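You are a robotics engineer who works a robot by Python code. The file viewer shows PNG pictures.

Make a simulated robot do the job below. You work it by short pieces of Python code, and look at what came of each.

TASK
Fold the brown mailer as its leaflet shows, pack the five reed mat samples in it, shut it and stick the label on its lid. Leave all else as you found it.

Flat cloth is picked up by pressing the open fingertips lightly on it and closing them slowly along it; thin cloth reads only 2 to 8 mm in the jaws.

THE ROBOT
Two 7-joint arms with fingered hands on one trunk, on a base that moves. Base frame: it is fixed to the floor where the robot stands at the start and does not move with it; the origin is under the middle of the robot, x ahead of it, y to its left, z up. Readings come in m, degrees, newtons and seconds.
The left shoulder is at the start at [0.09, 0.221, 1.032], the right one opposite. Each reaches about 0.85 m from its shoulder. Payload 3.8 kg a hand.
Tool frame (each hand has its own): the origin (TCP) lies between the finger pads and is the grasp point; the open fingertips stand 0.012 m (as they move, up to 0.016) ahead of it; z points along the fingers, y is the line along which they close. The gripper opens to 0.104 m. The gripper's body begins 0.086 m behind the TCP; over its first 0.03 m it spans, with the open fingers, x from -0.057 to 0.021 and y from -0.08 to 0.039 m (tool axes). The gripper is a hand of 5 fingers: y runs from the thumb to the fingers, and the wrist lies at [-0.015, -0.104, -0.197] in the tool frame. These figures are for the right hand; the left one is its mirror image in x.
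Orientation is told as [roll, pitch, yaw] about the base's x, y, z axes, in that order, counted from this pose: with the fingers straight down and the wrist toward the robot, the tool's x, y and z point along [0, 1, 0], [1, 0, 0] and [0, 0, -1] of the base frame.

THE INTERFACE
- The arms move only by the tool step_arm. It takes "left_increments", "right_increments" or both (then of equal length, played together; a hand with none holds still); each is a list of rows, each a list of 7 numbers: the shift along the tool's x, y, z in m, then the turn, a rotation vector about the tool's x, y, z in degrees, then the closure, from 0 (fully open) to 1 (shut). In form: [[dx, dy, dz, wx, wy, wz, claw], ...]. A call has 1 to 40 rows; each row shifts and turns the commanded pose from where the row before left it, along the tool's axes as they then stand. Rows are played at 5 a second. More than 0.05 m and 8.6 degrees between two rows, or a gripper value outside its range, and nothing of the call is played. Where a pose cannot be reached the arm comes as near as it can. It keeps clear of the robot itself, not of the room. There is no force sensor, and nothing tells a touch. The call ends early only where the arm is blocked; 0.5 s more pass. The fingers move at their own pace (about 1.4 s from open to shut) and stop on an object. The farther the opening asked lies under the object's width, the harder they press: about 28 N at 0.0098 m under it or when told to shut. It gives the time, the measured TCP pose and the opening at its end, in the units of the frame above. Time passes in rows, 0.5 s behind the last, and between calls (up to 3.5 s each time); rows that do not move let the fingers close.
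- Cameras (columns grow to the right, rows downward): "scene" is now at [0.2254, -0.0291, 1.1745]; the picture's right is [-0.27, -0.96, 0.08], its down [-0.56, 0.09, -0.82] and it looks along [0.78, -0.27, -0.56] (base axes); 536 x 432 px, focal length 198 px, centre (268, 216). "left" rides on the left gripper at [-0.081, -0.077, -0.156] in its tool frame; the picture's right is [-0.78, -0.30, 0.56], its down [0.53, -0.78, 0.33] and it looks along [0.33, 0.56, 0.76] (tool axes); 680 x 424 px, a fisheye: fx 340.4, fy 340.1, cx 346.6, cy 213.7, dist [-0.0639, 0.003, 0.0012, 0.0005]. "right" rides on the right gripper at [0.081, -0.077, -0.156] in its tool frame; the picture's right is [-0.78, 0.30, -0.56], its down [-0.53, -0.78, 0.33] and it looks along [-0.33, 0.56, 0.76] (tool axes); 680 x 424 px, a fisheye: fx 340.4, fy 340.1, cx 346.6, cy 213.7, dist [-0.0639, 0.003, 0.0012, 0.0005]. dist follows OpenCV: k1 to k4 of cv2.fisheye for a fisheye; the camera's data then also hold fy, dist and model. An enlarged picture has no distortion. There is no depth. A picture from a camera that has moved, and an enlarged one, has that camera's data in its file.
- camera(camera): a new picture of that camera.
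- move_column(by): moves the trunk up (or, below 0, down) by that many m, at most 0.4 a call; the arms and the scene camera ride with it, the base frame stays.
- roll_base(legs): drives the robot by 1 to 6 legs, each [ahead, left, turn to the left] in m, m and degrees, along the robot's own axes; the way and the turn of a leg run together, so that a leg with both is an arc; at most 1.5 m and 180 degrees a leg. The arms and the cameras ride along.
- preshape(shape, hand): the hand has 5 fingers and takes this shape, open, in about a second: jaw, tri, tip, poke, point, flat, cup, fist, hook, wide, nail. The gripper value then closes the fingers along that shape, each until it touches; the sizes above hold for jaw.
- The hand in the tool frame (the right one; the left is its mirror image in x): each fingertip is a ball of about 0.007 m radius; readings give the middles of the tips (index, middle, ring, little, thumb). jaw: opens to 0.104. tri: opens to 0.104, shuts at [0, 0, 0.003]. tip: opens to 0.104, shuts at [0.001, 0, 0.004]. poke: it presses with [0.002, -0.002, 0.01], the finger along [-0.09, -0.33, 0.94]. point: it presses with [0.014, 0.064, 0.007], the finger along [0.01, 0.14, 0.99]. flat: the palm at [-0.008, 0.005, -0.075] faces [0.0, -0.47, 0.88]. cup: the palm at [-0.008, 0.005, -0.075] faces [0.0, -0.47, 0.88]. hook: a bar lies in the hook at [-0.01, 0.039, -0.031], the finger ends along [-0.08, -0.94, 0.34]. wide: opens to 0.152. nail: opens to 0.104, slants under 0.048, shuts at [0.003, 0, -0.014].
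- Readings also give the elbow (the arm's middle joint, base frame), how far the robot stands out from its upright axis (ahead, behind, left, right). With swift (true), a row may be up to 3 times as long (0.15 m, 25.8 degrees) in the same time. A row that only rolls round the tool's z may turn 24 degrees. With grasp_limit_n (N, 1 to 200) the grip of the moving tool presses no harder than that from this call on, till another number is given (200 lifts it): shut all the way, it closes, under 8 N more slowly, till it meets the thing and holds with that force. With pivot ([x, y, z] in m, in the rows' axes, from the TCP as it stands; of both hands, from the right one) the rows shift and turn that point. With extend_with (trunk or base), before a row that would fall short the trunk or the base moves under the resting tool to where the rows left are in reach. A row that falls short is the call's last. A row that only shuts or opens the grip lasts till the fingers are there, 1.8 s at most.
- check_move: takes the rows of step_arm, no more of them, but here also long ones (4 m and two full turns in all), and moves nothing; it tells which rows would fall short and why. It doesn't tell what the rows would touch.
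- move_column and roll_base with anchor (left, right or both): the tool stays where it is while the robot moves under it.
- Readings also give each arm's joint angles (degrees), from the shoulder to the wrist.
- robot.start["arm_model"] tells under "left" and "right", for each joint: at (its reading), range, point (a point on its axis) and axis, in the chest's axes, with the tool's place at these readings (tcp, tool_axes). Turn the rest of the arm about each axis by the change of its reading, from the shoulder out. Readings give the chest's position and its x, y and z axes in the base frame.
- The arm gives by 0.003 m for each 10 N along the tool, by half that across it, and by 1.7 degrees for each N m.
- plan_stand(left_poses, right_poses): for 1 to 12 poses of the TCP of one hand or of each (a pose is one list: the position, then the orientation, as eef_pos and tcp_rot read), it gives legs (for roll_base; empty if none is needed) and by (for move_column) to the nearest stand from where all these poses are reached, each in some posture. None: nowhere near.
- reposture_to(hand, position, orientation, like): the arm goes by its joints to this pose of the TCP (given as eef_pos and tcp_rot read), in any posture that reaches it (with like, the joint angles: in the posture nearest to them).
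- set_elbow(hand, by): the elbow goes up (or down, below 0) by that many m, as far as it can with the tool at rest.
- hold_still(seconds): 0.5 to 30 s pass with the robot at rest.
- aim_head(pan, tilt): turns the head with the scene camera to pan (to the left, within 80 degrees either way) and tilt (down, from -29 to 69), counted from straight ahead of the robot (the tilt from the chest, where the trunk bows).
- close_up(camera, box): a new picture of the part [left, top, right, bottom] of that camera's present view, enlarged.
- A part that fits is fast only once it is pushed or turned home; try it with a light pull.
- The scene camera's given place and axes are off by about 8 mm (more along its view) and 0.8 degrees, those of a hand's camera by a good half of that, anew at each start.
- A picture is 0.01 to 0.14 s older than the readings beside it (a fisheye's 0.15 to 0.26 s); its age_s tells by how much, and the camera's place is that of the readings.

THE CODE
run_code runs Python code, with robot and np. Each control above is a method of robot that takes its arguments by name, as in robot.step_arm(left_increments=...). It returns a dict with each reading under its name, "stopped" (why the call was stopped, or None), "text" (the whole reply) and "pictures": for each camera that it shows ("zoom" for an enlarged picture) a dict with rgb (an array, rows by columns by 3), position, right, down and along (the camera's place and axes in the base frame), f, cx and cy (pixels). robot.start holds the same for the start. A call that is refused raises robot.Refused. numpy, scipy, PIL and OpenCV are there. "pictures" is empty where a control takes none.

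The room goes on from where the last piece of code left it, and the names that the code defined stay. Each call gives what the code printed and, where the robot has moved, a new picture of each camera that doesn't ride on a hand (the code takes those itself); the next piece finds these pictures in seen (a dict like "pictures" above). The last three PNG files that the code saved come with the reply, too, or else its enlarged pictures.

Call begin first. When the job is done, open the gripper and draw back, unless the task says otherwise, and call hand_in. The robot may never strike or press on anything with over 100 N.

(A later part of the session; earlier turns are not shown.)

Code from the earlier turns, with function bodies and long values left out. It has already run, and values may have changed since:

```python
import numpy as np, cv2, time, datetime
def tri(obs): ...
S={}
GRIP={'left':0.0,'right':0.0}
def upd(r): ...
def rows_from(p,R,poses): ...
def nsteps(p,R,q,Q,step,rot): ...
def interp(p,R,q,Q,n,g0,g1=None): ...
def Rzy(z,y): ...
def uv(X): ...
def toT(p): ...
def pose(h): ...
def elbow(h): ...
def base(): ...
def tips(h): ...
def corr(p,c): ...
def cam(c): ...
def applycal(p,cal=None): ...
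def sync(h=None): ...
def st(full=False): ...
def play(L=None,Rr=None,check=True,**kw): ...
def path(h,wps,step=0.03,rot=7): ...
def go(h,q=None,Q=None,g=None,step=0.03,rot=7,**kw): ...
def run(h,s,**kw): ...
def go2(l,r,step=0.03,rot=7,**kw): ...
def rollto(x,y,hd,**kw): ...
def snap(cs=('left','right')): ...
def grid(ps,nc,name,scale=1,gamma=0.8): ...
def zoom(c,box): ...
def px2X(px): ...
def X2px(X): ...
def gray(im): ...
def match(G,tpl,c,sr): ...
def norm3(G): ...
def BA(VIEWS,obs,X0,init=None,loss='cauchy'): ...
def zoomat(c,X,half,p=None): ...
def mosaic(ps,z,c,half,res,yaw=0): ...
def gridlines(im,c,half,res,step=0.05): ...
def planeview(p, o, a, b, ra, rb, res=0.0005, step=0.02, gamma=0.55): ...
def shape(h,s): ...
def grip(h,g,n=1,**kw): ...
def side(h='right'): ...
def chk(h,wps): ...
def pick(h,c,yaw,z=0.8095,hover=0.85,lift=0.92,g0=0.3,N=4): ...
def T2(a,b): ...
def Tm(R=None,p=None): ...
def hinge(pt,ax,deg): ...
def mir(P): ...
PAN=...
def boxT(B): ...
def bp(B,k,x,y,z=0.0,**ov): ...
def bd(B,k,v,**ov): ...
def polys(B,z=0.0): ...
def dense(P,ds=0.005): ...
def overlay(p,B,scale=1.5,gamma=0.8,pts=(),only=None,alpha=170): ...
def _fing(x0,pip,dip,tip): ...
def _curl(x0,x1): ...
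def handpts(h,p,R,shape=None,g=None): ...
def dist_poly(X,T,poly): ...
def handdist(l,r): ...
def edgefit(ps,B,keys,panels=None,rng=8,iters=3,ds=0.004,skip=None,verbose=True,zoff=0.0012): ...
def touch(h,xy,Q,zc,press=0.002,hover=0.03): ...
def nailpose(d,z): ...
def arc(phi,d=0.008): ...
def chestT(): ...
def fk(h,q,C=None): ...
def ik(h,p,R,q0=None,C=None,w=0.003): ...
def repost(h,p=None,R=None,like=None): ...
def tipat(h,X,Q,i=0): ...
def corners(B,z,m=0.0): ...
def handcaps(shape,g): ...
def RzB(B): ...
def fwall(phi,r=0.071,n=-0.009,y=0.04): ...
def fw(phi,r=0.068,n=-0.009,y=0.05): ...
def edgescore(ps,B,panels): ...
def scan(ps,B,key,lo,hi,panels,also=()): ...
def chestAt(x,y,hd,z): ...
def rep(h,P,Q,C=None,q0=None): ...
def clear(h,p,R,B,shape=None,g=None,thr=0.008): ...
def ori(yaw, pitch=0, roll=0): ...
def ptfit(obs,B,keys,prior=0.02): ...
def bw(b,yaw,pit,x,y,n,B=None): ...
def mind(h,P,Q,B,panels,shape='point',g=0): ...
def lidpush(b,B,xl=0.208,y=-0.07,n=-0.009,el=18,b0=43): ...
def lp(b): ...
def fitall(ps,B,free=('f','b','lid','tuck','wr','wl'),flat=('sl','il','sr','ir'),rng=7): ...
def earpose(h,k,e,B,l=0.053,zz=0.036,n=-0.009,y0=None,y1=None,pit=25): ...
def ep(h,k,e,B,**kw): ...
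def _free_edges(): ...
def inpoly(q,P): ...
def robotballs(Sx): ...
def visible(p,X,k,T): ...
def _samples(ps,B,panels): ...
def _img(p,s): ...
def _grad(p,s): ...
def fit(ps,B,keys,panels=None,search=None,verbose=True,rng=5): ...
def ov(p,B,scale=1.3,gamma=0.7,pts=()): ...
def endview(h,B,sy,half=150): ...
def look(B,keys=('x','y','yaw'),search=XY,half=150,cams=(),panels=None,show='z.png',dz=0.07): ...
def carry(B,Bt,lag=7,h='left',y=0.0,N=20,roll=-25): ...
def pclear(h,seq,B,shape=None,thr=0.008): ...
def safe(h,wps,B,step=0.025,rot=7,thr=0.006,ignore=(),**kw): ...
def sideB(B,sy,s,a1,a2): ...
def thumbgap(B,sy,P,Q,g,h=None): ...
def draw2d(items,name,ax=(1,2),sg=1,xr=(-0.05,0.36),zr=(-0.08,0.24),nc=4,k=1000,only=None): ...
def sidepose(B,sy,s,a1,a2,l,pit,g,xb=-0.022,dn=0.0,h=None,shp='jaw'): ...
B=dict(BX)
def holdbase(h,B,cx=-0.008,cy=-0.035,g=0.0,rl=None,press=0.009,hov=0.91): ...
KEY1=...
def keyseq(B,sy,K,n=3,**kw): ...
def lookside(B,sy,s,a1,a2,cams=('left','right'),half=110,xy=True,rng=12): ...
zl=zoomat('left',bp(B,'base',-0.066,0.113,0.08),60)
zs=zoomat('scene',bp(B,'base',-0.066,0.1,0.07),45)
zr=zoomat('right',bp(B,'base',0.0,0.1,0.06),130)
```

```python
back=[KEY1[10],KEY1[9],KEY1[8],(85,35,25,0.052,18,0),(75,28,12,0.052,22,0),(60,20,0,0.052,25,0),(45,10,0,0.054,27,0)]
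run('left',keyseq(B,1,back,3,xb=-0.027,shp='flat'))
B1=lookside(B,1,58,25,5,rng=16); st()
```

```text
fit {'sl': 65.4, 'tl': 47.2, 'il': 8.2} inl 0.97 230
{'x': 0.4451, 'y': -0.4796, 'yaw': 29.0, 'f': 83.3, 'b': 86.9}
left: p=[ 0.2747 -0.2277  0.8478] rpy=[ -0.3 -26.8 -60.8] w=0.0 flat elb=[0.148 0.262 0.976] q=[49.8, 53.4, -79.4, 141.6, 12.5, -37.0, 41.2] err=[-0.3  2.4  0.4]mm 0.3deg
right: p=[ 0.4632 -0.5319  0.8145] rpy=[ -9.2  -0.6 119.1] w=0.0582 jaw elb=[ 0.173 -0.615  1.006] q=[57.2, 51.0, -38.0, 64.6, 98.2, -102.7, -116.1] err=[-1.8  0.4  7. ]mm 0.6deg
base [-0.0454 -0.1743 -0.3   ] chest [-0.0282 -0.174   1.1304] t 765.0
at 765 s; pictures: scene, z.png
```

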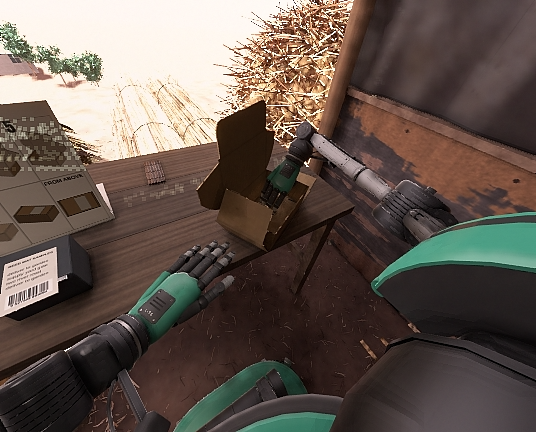

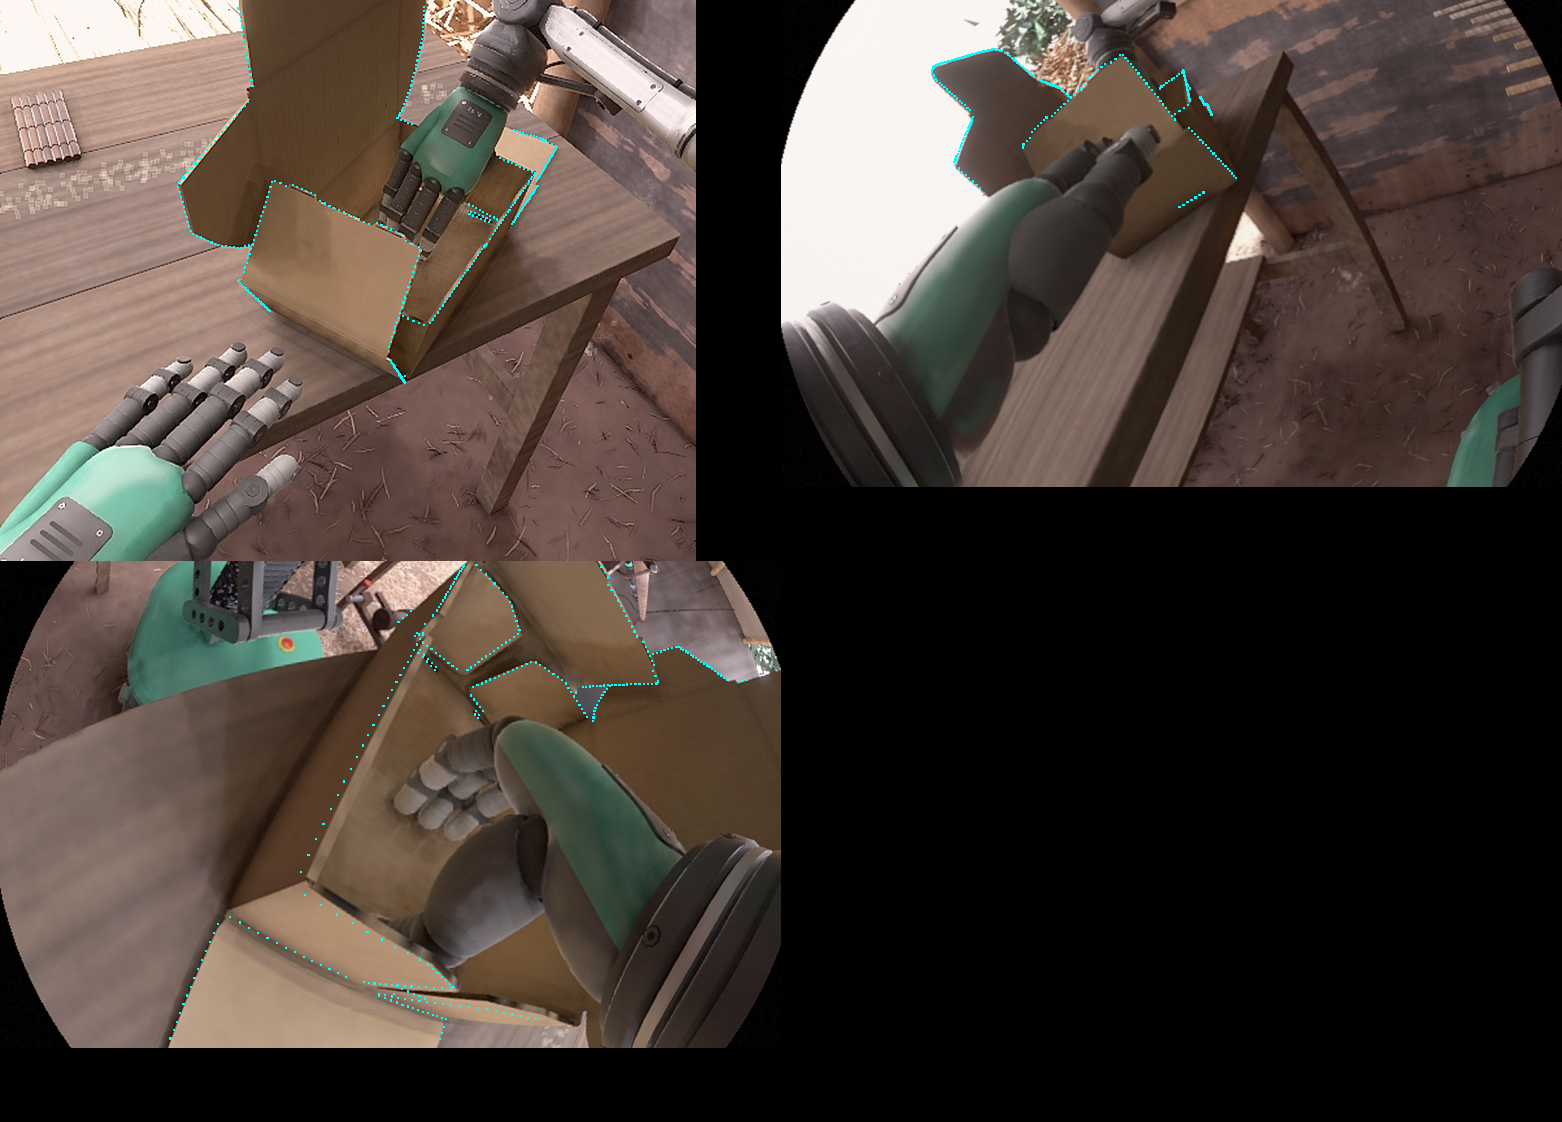

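```python
B={**B,**{k:B1[k] for k in('x','y','yaw','f','b')}}
shape('left','jaw'); sync('left')
K2=[(65,47,8,0.052,33,0.4),(78,52,14,0.052,33,0.4),(90,56,22,0.052,32,0.4),(90,66,32,0.052,27,0.4)]
P,Q,g,_=sidepose(B,1,*K2[0],dn=0.02)
safe('left',[(P,Q,g)],B1,thr=0.005); sync('left')
for k in K2: 
    P,Q,g,Bq=sidepose(B,1,*k); print(k,np.round(thumbgap(B,1,P,Q,g),4),clear('left',P,Q,Bq,'jaw',g,0.006))
run('left',path('left',[sidepose(B,1,*K2[0])[:3]],0.007)+keyseq(B,1,K2,4))
B1=lookside(B,1,90,66,32); st(); print(thumbgap(B1,1,*pose('left'),0.4))
```

```text
clear {}
(65, 47, 8, 0.052, 33, 0.4) [0.0701 0.0889] {'il': (0, (11, 38, 4))}
(78, 52, 14, 0.052, 33, 0.4) [0.0322 0.082 ] {'il': (0, (11, 38, 4))}
(90, 56, 22, 0.052, 32, 0.4) [0.0025 0.0654] {'efl': (1, (0, -39, 3)), 'sl': (3, (0, -39, 3)), 'il': (0, (11, 38, 4))}
(90, 66, 32, 0.052, 27, 0.4) [0.0014 0.0524] {'efl': (0, (0, -39, 3)), 'sl': (1, (0, -39, 3)), 'il': (0, (11, 38, 4))}
fit {'sl': 92.4, 'tl': 60.6, 'il': 33.2} inl 0.99 160
{'x': 0.4452, 'y': -0.4799, 'yaw': 29.1, 'f': 83.5, 'b': 86.9}
left: p=[ 0.3803 -0.407   0.8763] rpy=[  0.1 -27.5 -61. ] w=0.0622 jaw elb=[0.258 0.083 0.963] q=[65.1, 13.3, -79.4, 104.9, 23.5, -42.7, 38.0] err=[-0.1  1.3  2. ]mm 0.5deg
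right: p=[ 0.4632 -0.5319  0.8145] rpy=[ -9.2  -0.6 119.1] w=0.0586 jaw elb=[ 0.175 -0.613  1.007] q=[57.2, 51.0, -38.1, 64.5, 98.1, -102.7, -116.1] err=[-1.8  0.4  7. ]mm 0.6deg
base [-0.0454 -0.1743 -0.3   ] chest [-0.0285 -0.174   1.1301] t 771.4
(np.float64(0.0026375262008764434), np.float64(0.05413077563728219))
at 771 s; pictures: scene, z.png
```

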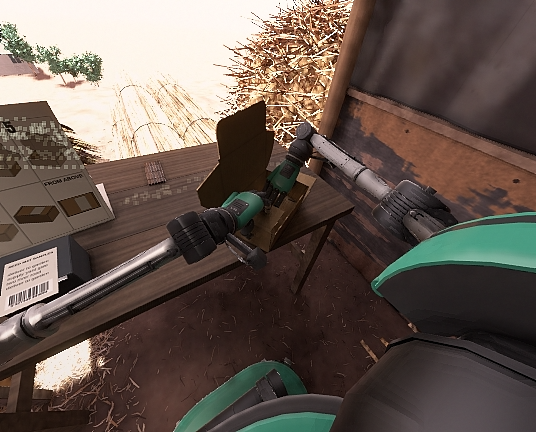

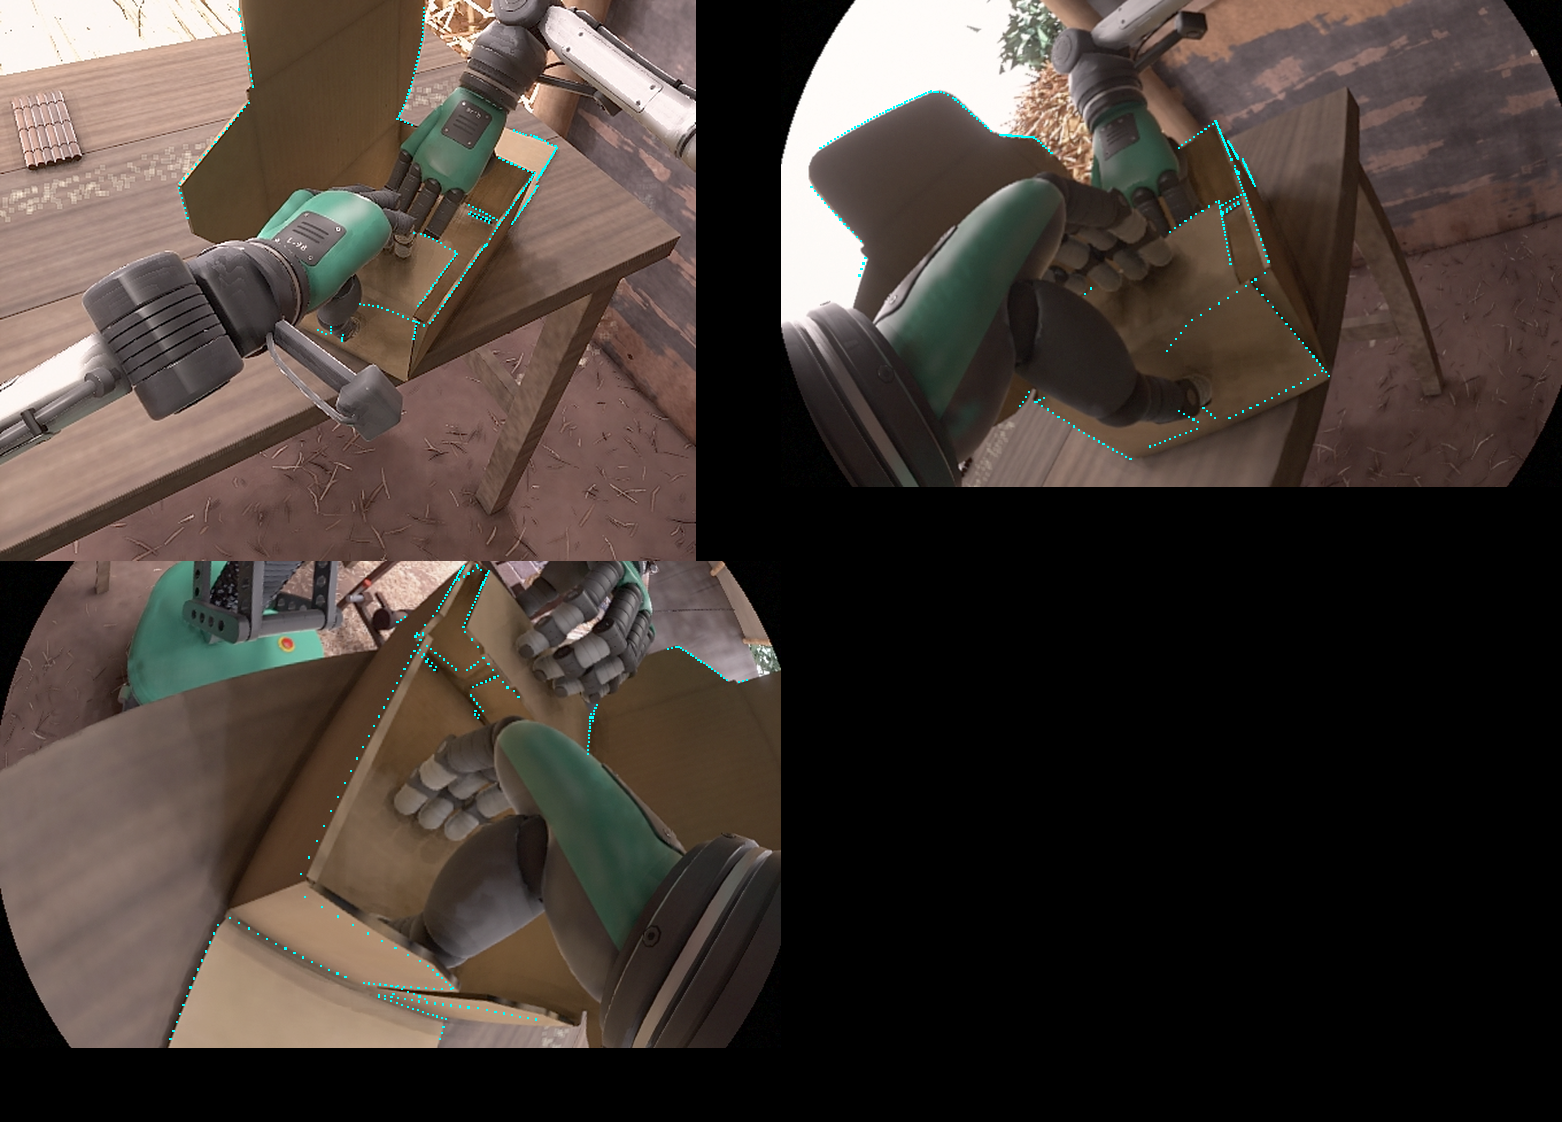

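```python
def rollpose(B,sy,g,yt=0.1248,xb=-0.022,dz=0.0):
    G=[0.4,0.48,0.58,0.72,0.89,1.0]; pit=np.interp(g,G,[27,17,8,2,0,0]); z=np.interp(g,G,[0.0524,0.048,0.041,0.036,0.031,0.031])+dz
    Q=ori(B['yaw']-90*sy,pit); ge=min(g,0.91)
    return bp(B,'base',xb,sy*yt,z)-Q@np.array([0,-(0.0602-0.053*ge),0.003]),Q,g
sync('left'); GRIP['left']=0.4
sq=[rollpose(B,1,0.4)]*2
for g in np.arange(0.435,0.73,0.035): sq+= [rollpose(B,1,g)]*2
run('left',sq,grasp_limit_n=20)
B1=lookside(B,1,91,88,68); st(); print(thumbgap(B1,1,*pose('left'),GRIP['left']),np.round(np.array(S['left_fingertips'])*1000))
zl=zoomat('left',bp(B,'base',-0.066,0.113,0.06),70); zs=zoomat('scene',bp(B,'base',-0.05,0.1,0.05),45); zr=zoomat('right',bp(B,'base',-0.02,0.1,0.03),80)
grid([zl,zr,zs],2,'z2.png',1.1,0.55)
```

```text
fit {'sl': 94.1, 'tl': 96.9, 'il': 68.0} inl 0.93 75
{'x': 0.4449, 'y': -0.4783, 'yaw': 29.0, 'f': 83.8, 'b': 87.1}
left: p=[ 0.3727 -0.399   0.8431] rpy=[ -0.1  -2.2 -60.8] w=0.028 jaw elb=[0.287 0.029 1.011] q=[76.6, 2.6, -82.8, 91.1, 49.3, -60.9, 29.1] err=[-3.4  1.4  1.6]mm 0.2deg
right: p=[ 0.4618 -0.5313  0.8148] rpy=[ -9.1  -0.6 119.1] w=0.0584 jaw elb=[ 0.174 -0.612  1.008] q=[57.3, 51.0, -38.0, 64.5, 98.2, -102.8, -116.1] err=[-3.2  0.9  7.3]mm 0.6deg
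base [-0.0455 -0.1741 -0.3   ] chest [-0.0283 -0.1731  1.1306] t 775.9
(np.float64(0.0007097644519890745), np.float64(0.03774597573496319)) [[ -6.  19.   4.]
 [ 11.  20.   2.]
 [ 27.  21.  -0.]
 [ 44.  20. -12.]
 [  0. -18.   3.]]
at 776 s; pictures: scene, z.png, z2.png
```

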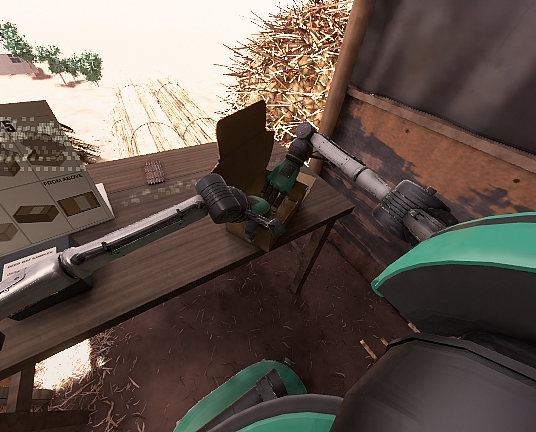

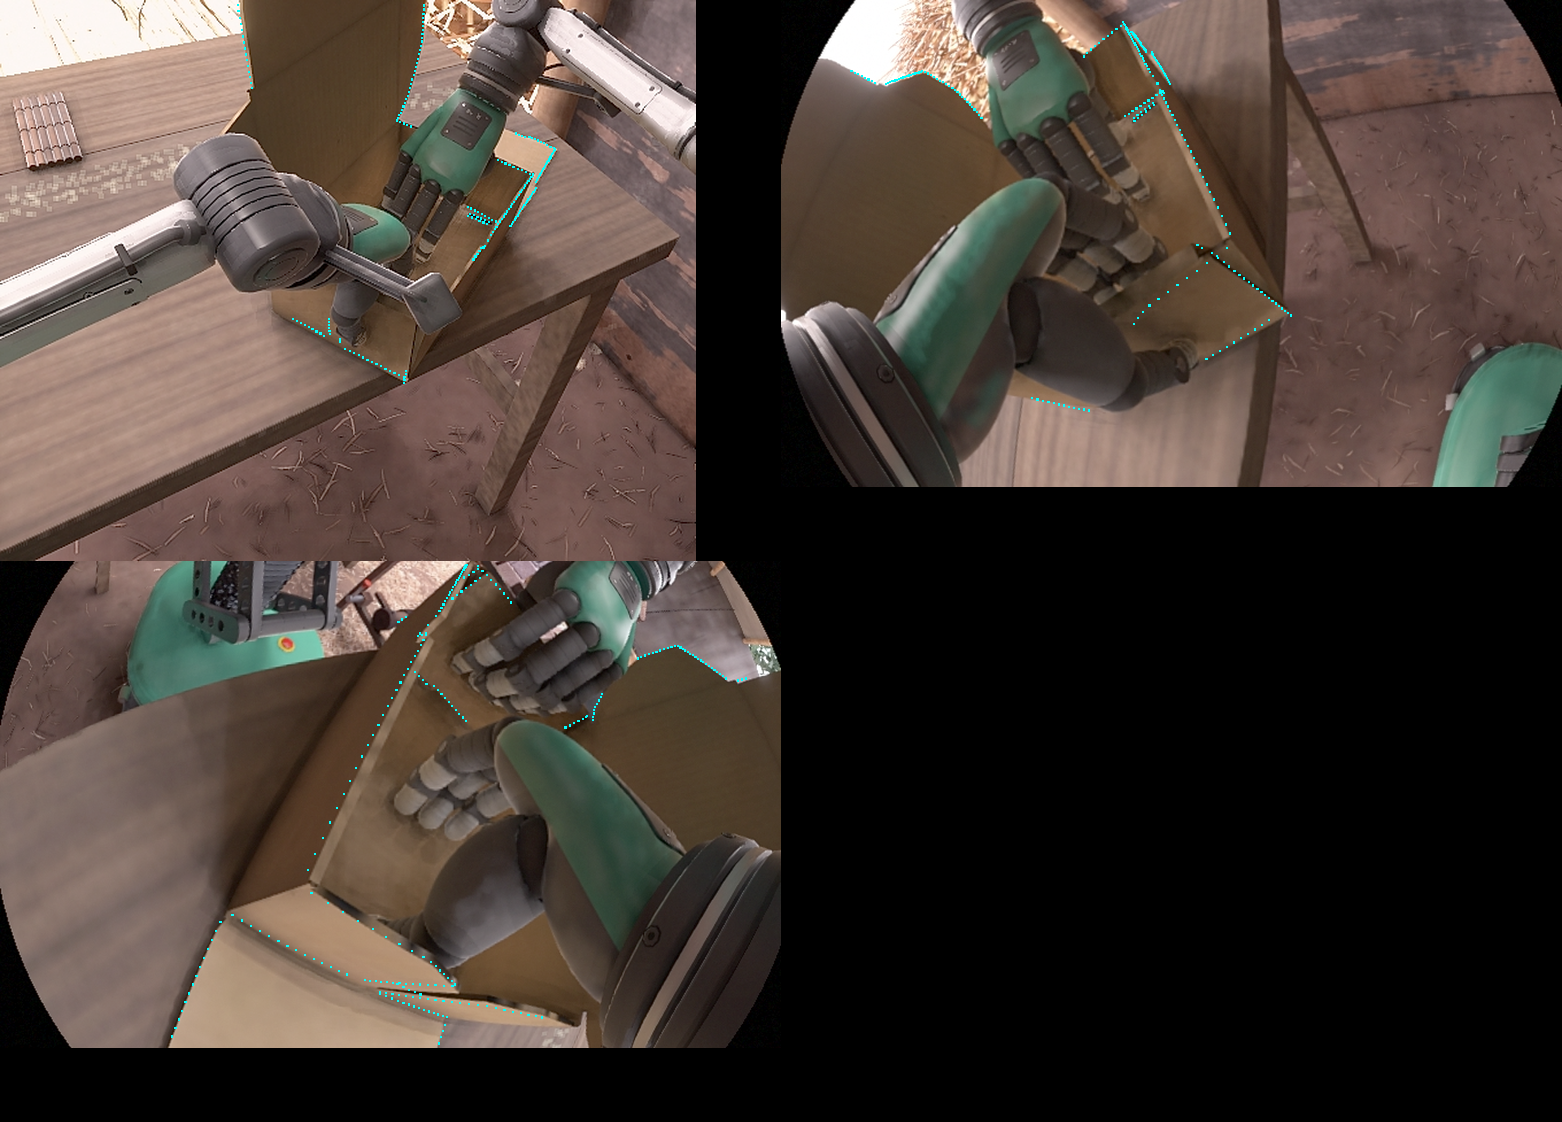

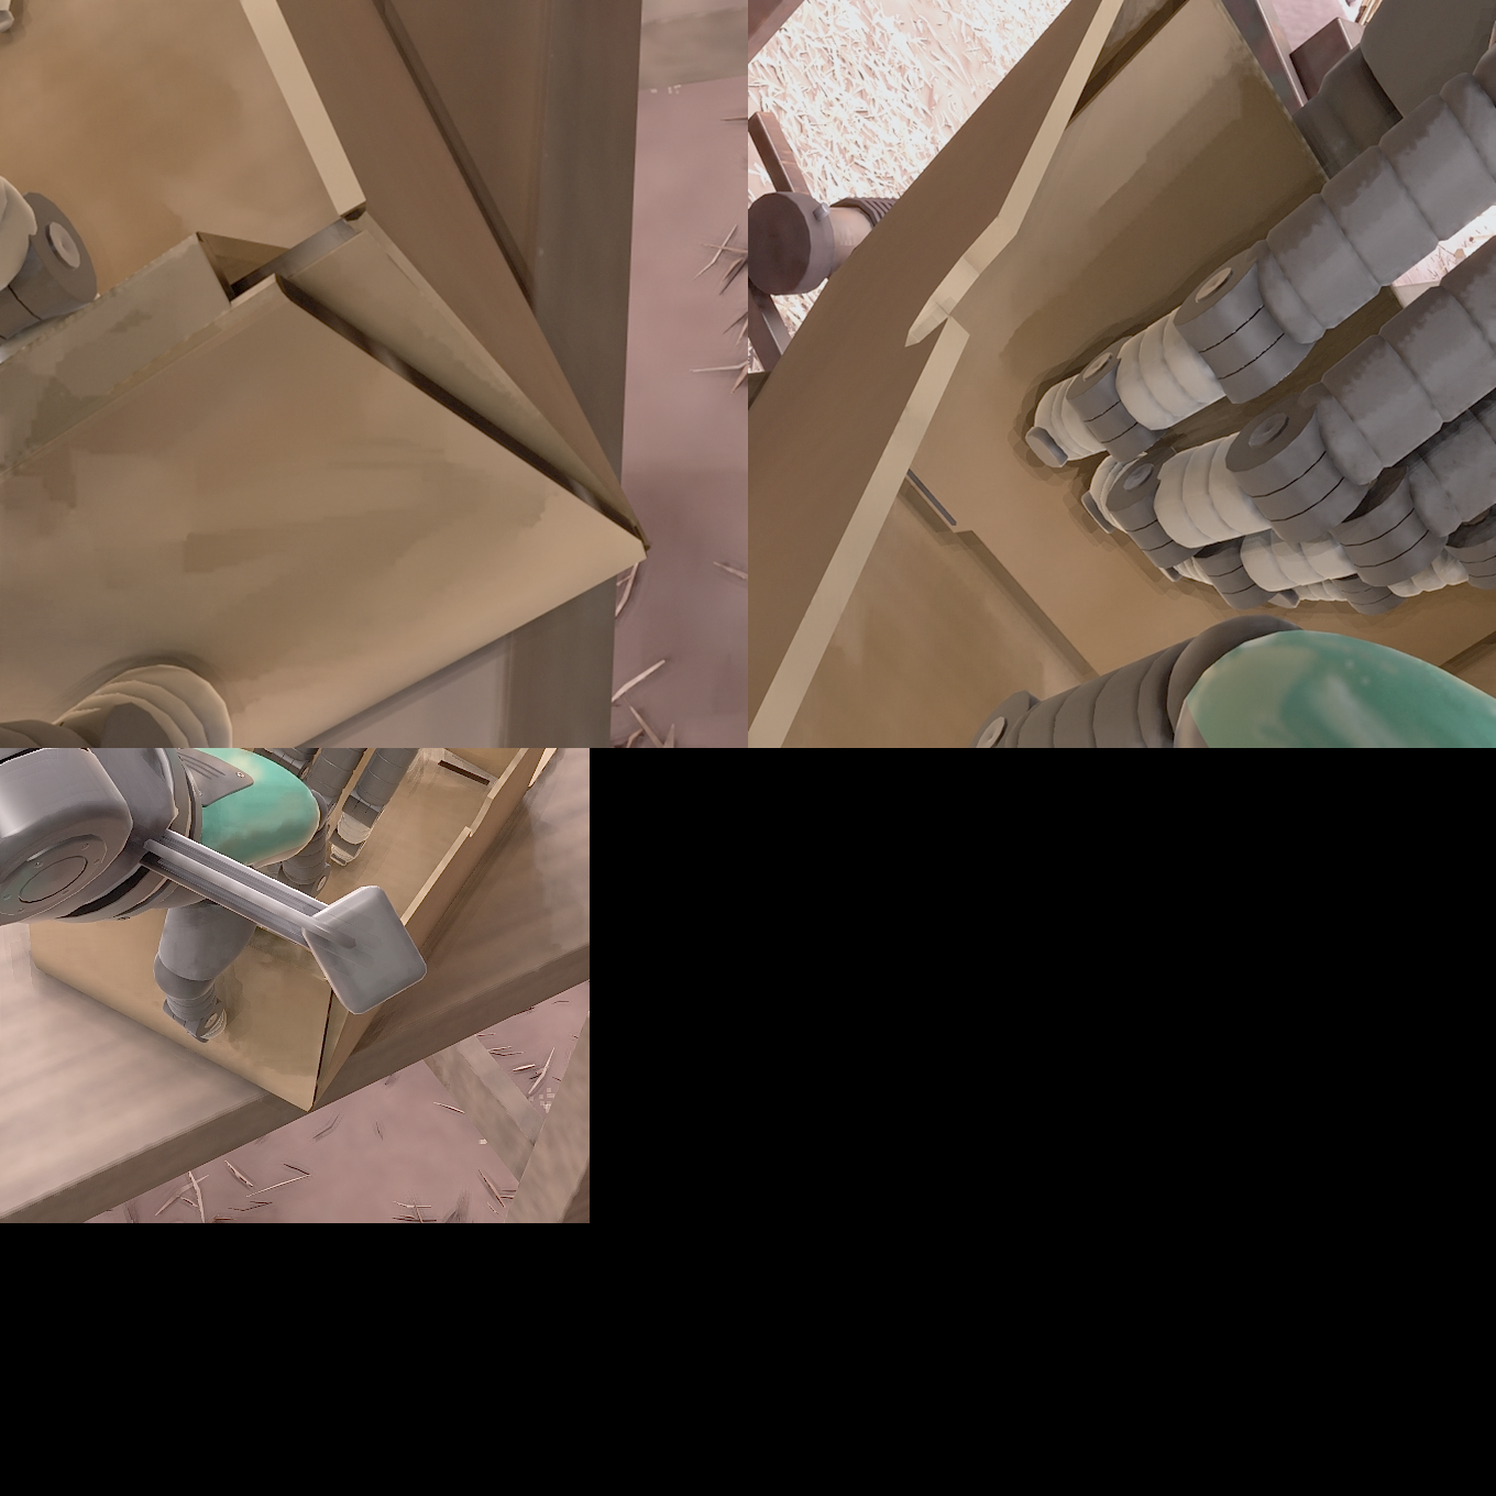

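```python
sq=[]
for g in (0.755,0.79,0.825,0.86,0.895,0.93,1.0): sq+= [rollpose(B,1,g)]*2
run('left',sq,grasp_limit_n=20); upd(robot.hold_still(seconds=0.7))
st(); print(np.round(np.array(S['left_fingertips'])*1000))
zl=zoomat('left',bp(B,'base',-0.066,0.113,0.06),70); zs=zoomat('scene',bp(B,'base',-0.05,0.1,0.05),45); zr=zoomat('right',bp(B,'base',-0.02,0.1,0.02),70)
grid([zl,zr],2,'z2.png',1.1,0.55)
```

```text
left: p=[ 0.3706 -0.392   0.8375] rpy=[ -0.2  -0.1 -61.2] w=0.0122 jaw elb=[0.285 0.03  1.014] q=[76.6, 3.2, -83.0, 91.6, 50.7, -62.3, 28.1] err=[-0.6 -0.4  2. ]mm 0.3deg
right: p=[ 0.4619 -0.5315  0.8148] rpy=[ -9.2  -0.6 119.1] w=0.0584 jaw elb=[ 0.174 -0.612  1.008] q=[57.2, 51.0, -38.0, 64.6, 98.2, -102.7, -116.1] err=[-3.1  0.7  7.3]mm 0.6deg
base [-0.0454 -0.1743 -0.3   ] chest [-0.0283 -0.1734  1.1305] t 780.2
[[ -6.  11.   3.]
 [ 11.  11.   3.]
 [ 26.  15.  -1.]
 [ 42.  11. -11.]
 [ -2.  -9.   1.]]
at 780 s; pictures: scene, z2.png
```

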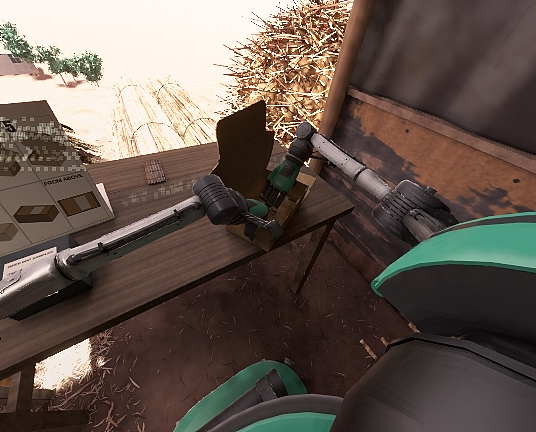

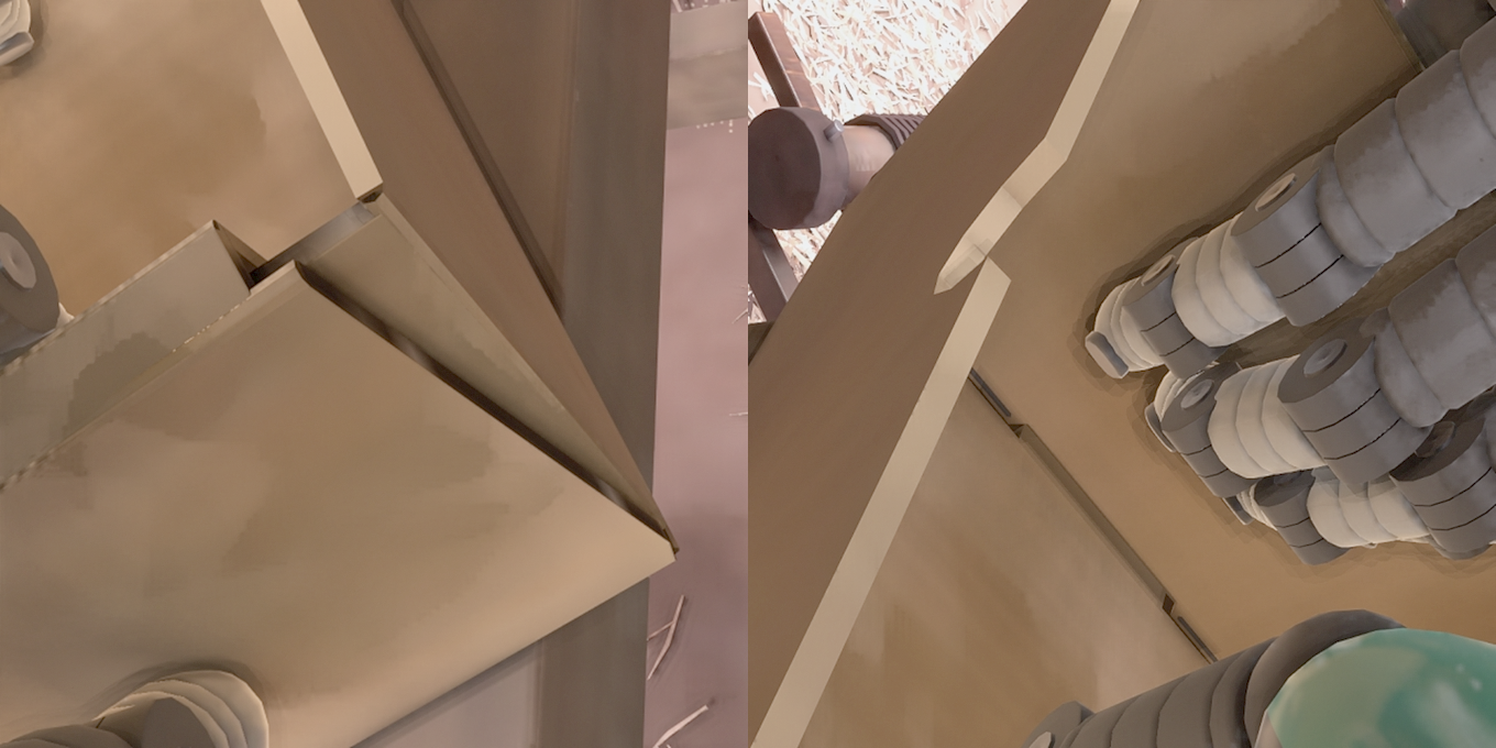

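```python
z0=zr
run('left',[rollpose(B,1,g) for g in (0.86,0.86,0.82,0.82,0.78,0.78,0.74,0.74)]); upd(robot.hold_still(seconds=0.5))
st(); print(np.round(np.array(S['left_fingertips'])*1000))
zl=zoomat('left',bp(B,'base',-0.066,0.113,0.06),70); zr=zoomat('right',bp(B,'base',-0.02,0.1,0.02),70)
grid([zl,zr],2,'z2.png',1.1,0.55)
```

```text
left: p=[ 0.3768 -0.3997  0.841 ] rpy=[ -0.3  -2.  -60.9] w=0.0282 jaw elb=[0.284 0.027 1.012] q=[76.3, 2.4, -82.7, 90.5, 49.5, -60.7, 28.2] err=[ 1.3 -0.3  0.4]mm 0.4deg
right: p=[ 0.4621 -0.5318  0.8148] rpy=[ -9.2  -0.6 119.1] w=0.0587 jaw elb=[ 0.174 -0.612  1.008] q=[57.2, 51.1, -38.0, 64.7, 98.2, -102.8, -116.0] err=[-2.9  0.5  7.3]mm 0.6deg
base [-0.0454 -0.1743 -0.3   ] chest [-0.027  -0.1743  1.1306] t 782.8
[[ -6.  21.   4.]
 [ 11.  20.   4.]
 [ 28.  21.   0.]
 [ 41.  23. -12.]
 [  0. -23.   3.]]
at 783 s; pictures: scene, z2.png
```

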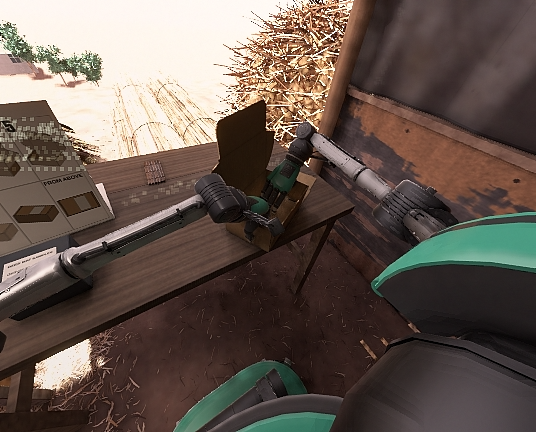

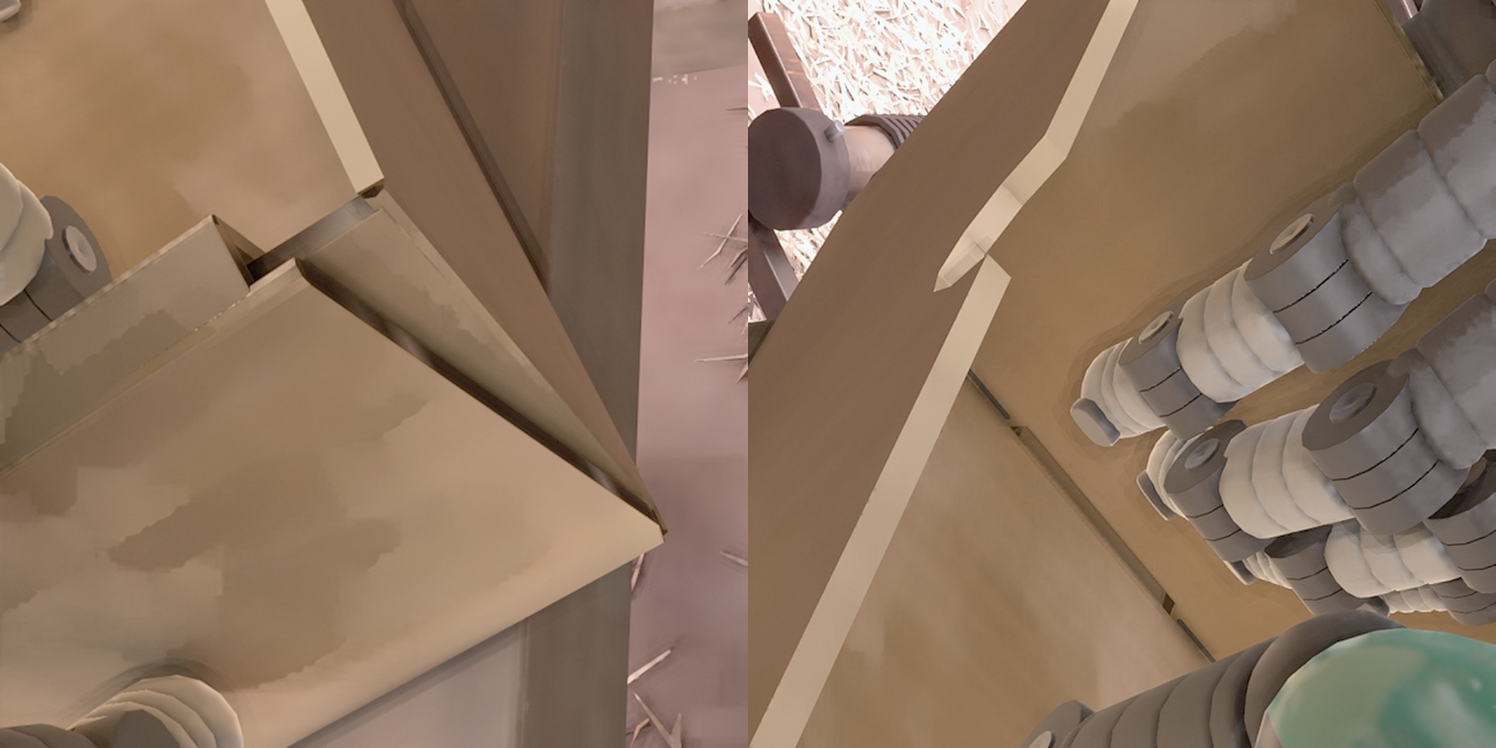

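```python
Q=ori(B['yaw']-90,0); Pc=bp(B,'base',-0.022,0.113,0.038)
go('left',Pc,Q,0.6,step=0.003); go('left',Pc+[0,0,0.085],Q,step=0.02); go('left',Pc+[0,0,0.075]+bd(B,'base',[-0.02,0.05,0]),ori(B['yaw']-90,15))
B1=lookside(B,1,91,90,90,rng=4); st()
zs=zoomat('scene',bp(B,'base',0,0.11,0.04),60); zr=zoomat('right',bp(B,'base',-0.02,0.1,0.02),70); zl=zoomat('left',bp(B,'base',-0.0,0.113,0.05),110)
grid([zs,zr,zl],2,'z2.png',1.1,0.55)
```

```text
fit {'sl': 91.9, 'tl': 91.7, 'il': 89.8} inl 0.97 73
{'x': 0.4451, 'y': -0.4797, 'yaw': 29.0, 'f': 83.4, 'b': 87.0}
left: p=[ 0.3278 -0.3602  0.9133] rpy=[ -0.2 -15.1 -60.9] w=0.041 jaw elb=[0.277 0.102 1.009] q=[75.1, 17.0, -79.1, 118.1, 38.8, -61.4, 40.5] err=[-1.5 -2.8 -1.2]mm 0.2deg
right: p=[ 0.4637 -0.5308  0.8154] rpy=[ -9.2  -0.6 119.1] w=0.0587 jaw elb=[ 0.172 -0.611  1.009] q=[57.2, 51.0, -38.0, 64.6, 98.2, -102.7, -116.1] err=[-1.3  1.4  7.9]mm 0.6deg
base [-0.0454 -0.1743 -0.3   ] chest [-0.027  -0.1745  1.131 ] t 786.5
at 786 s; pictures: scene, z.png, z2.png
```

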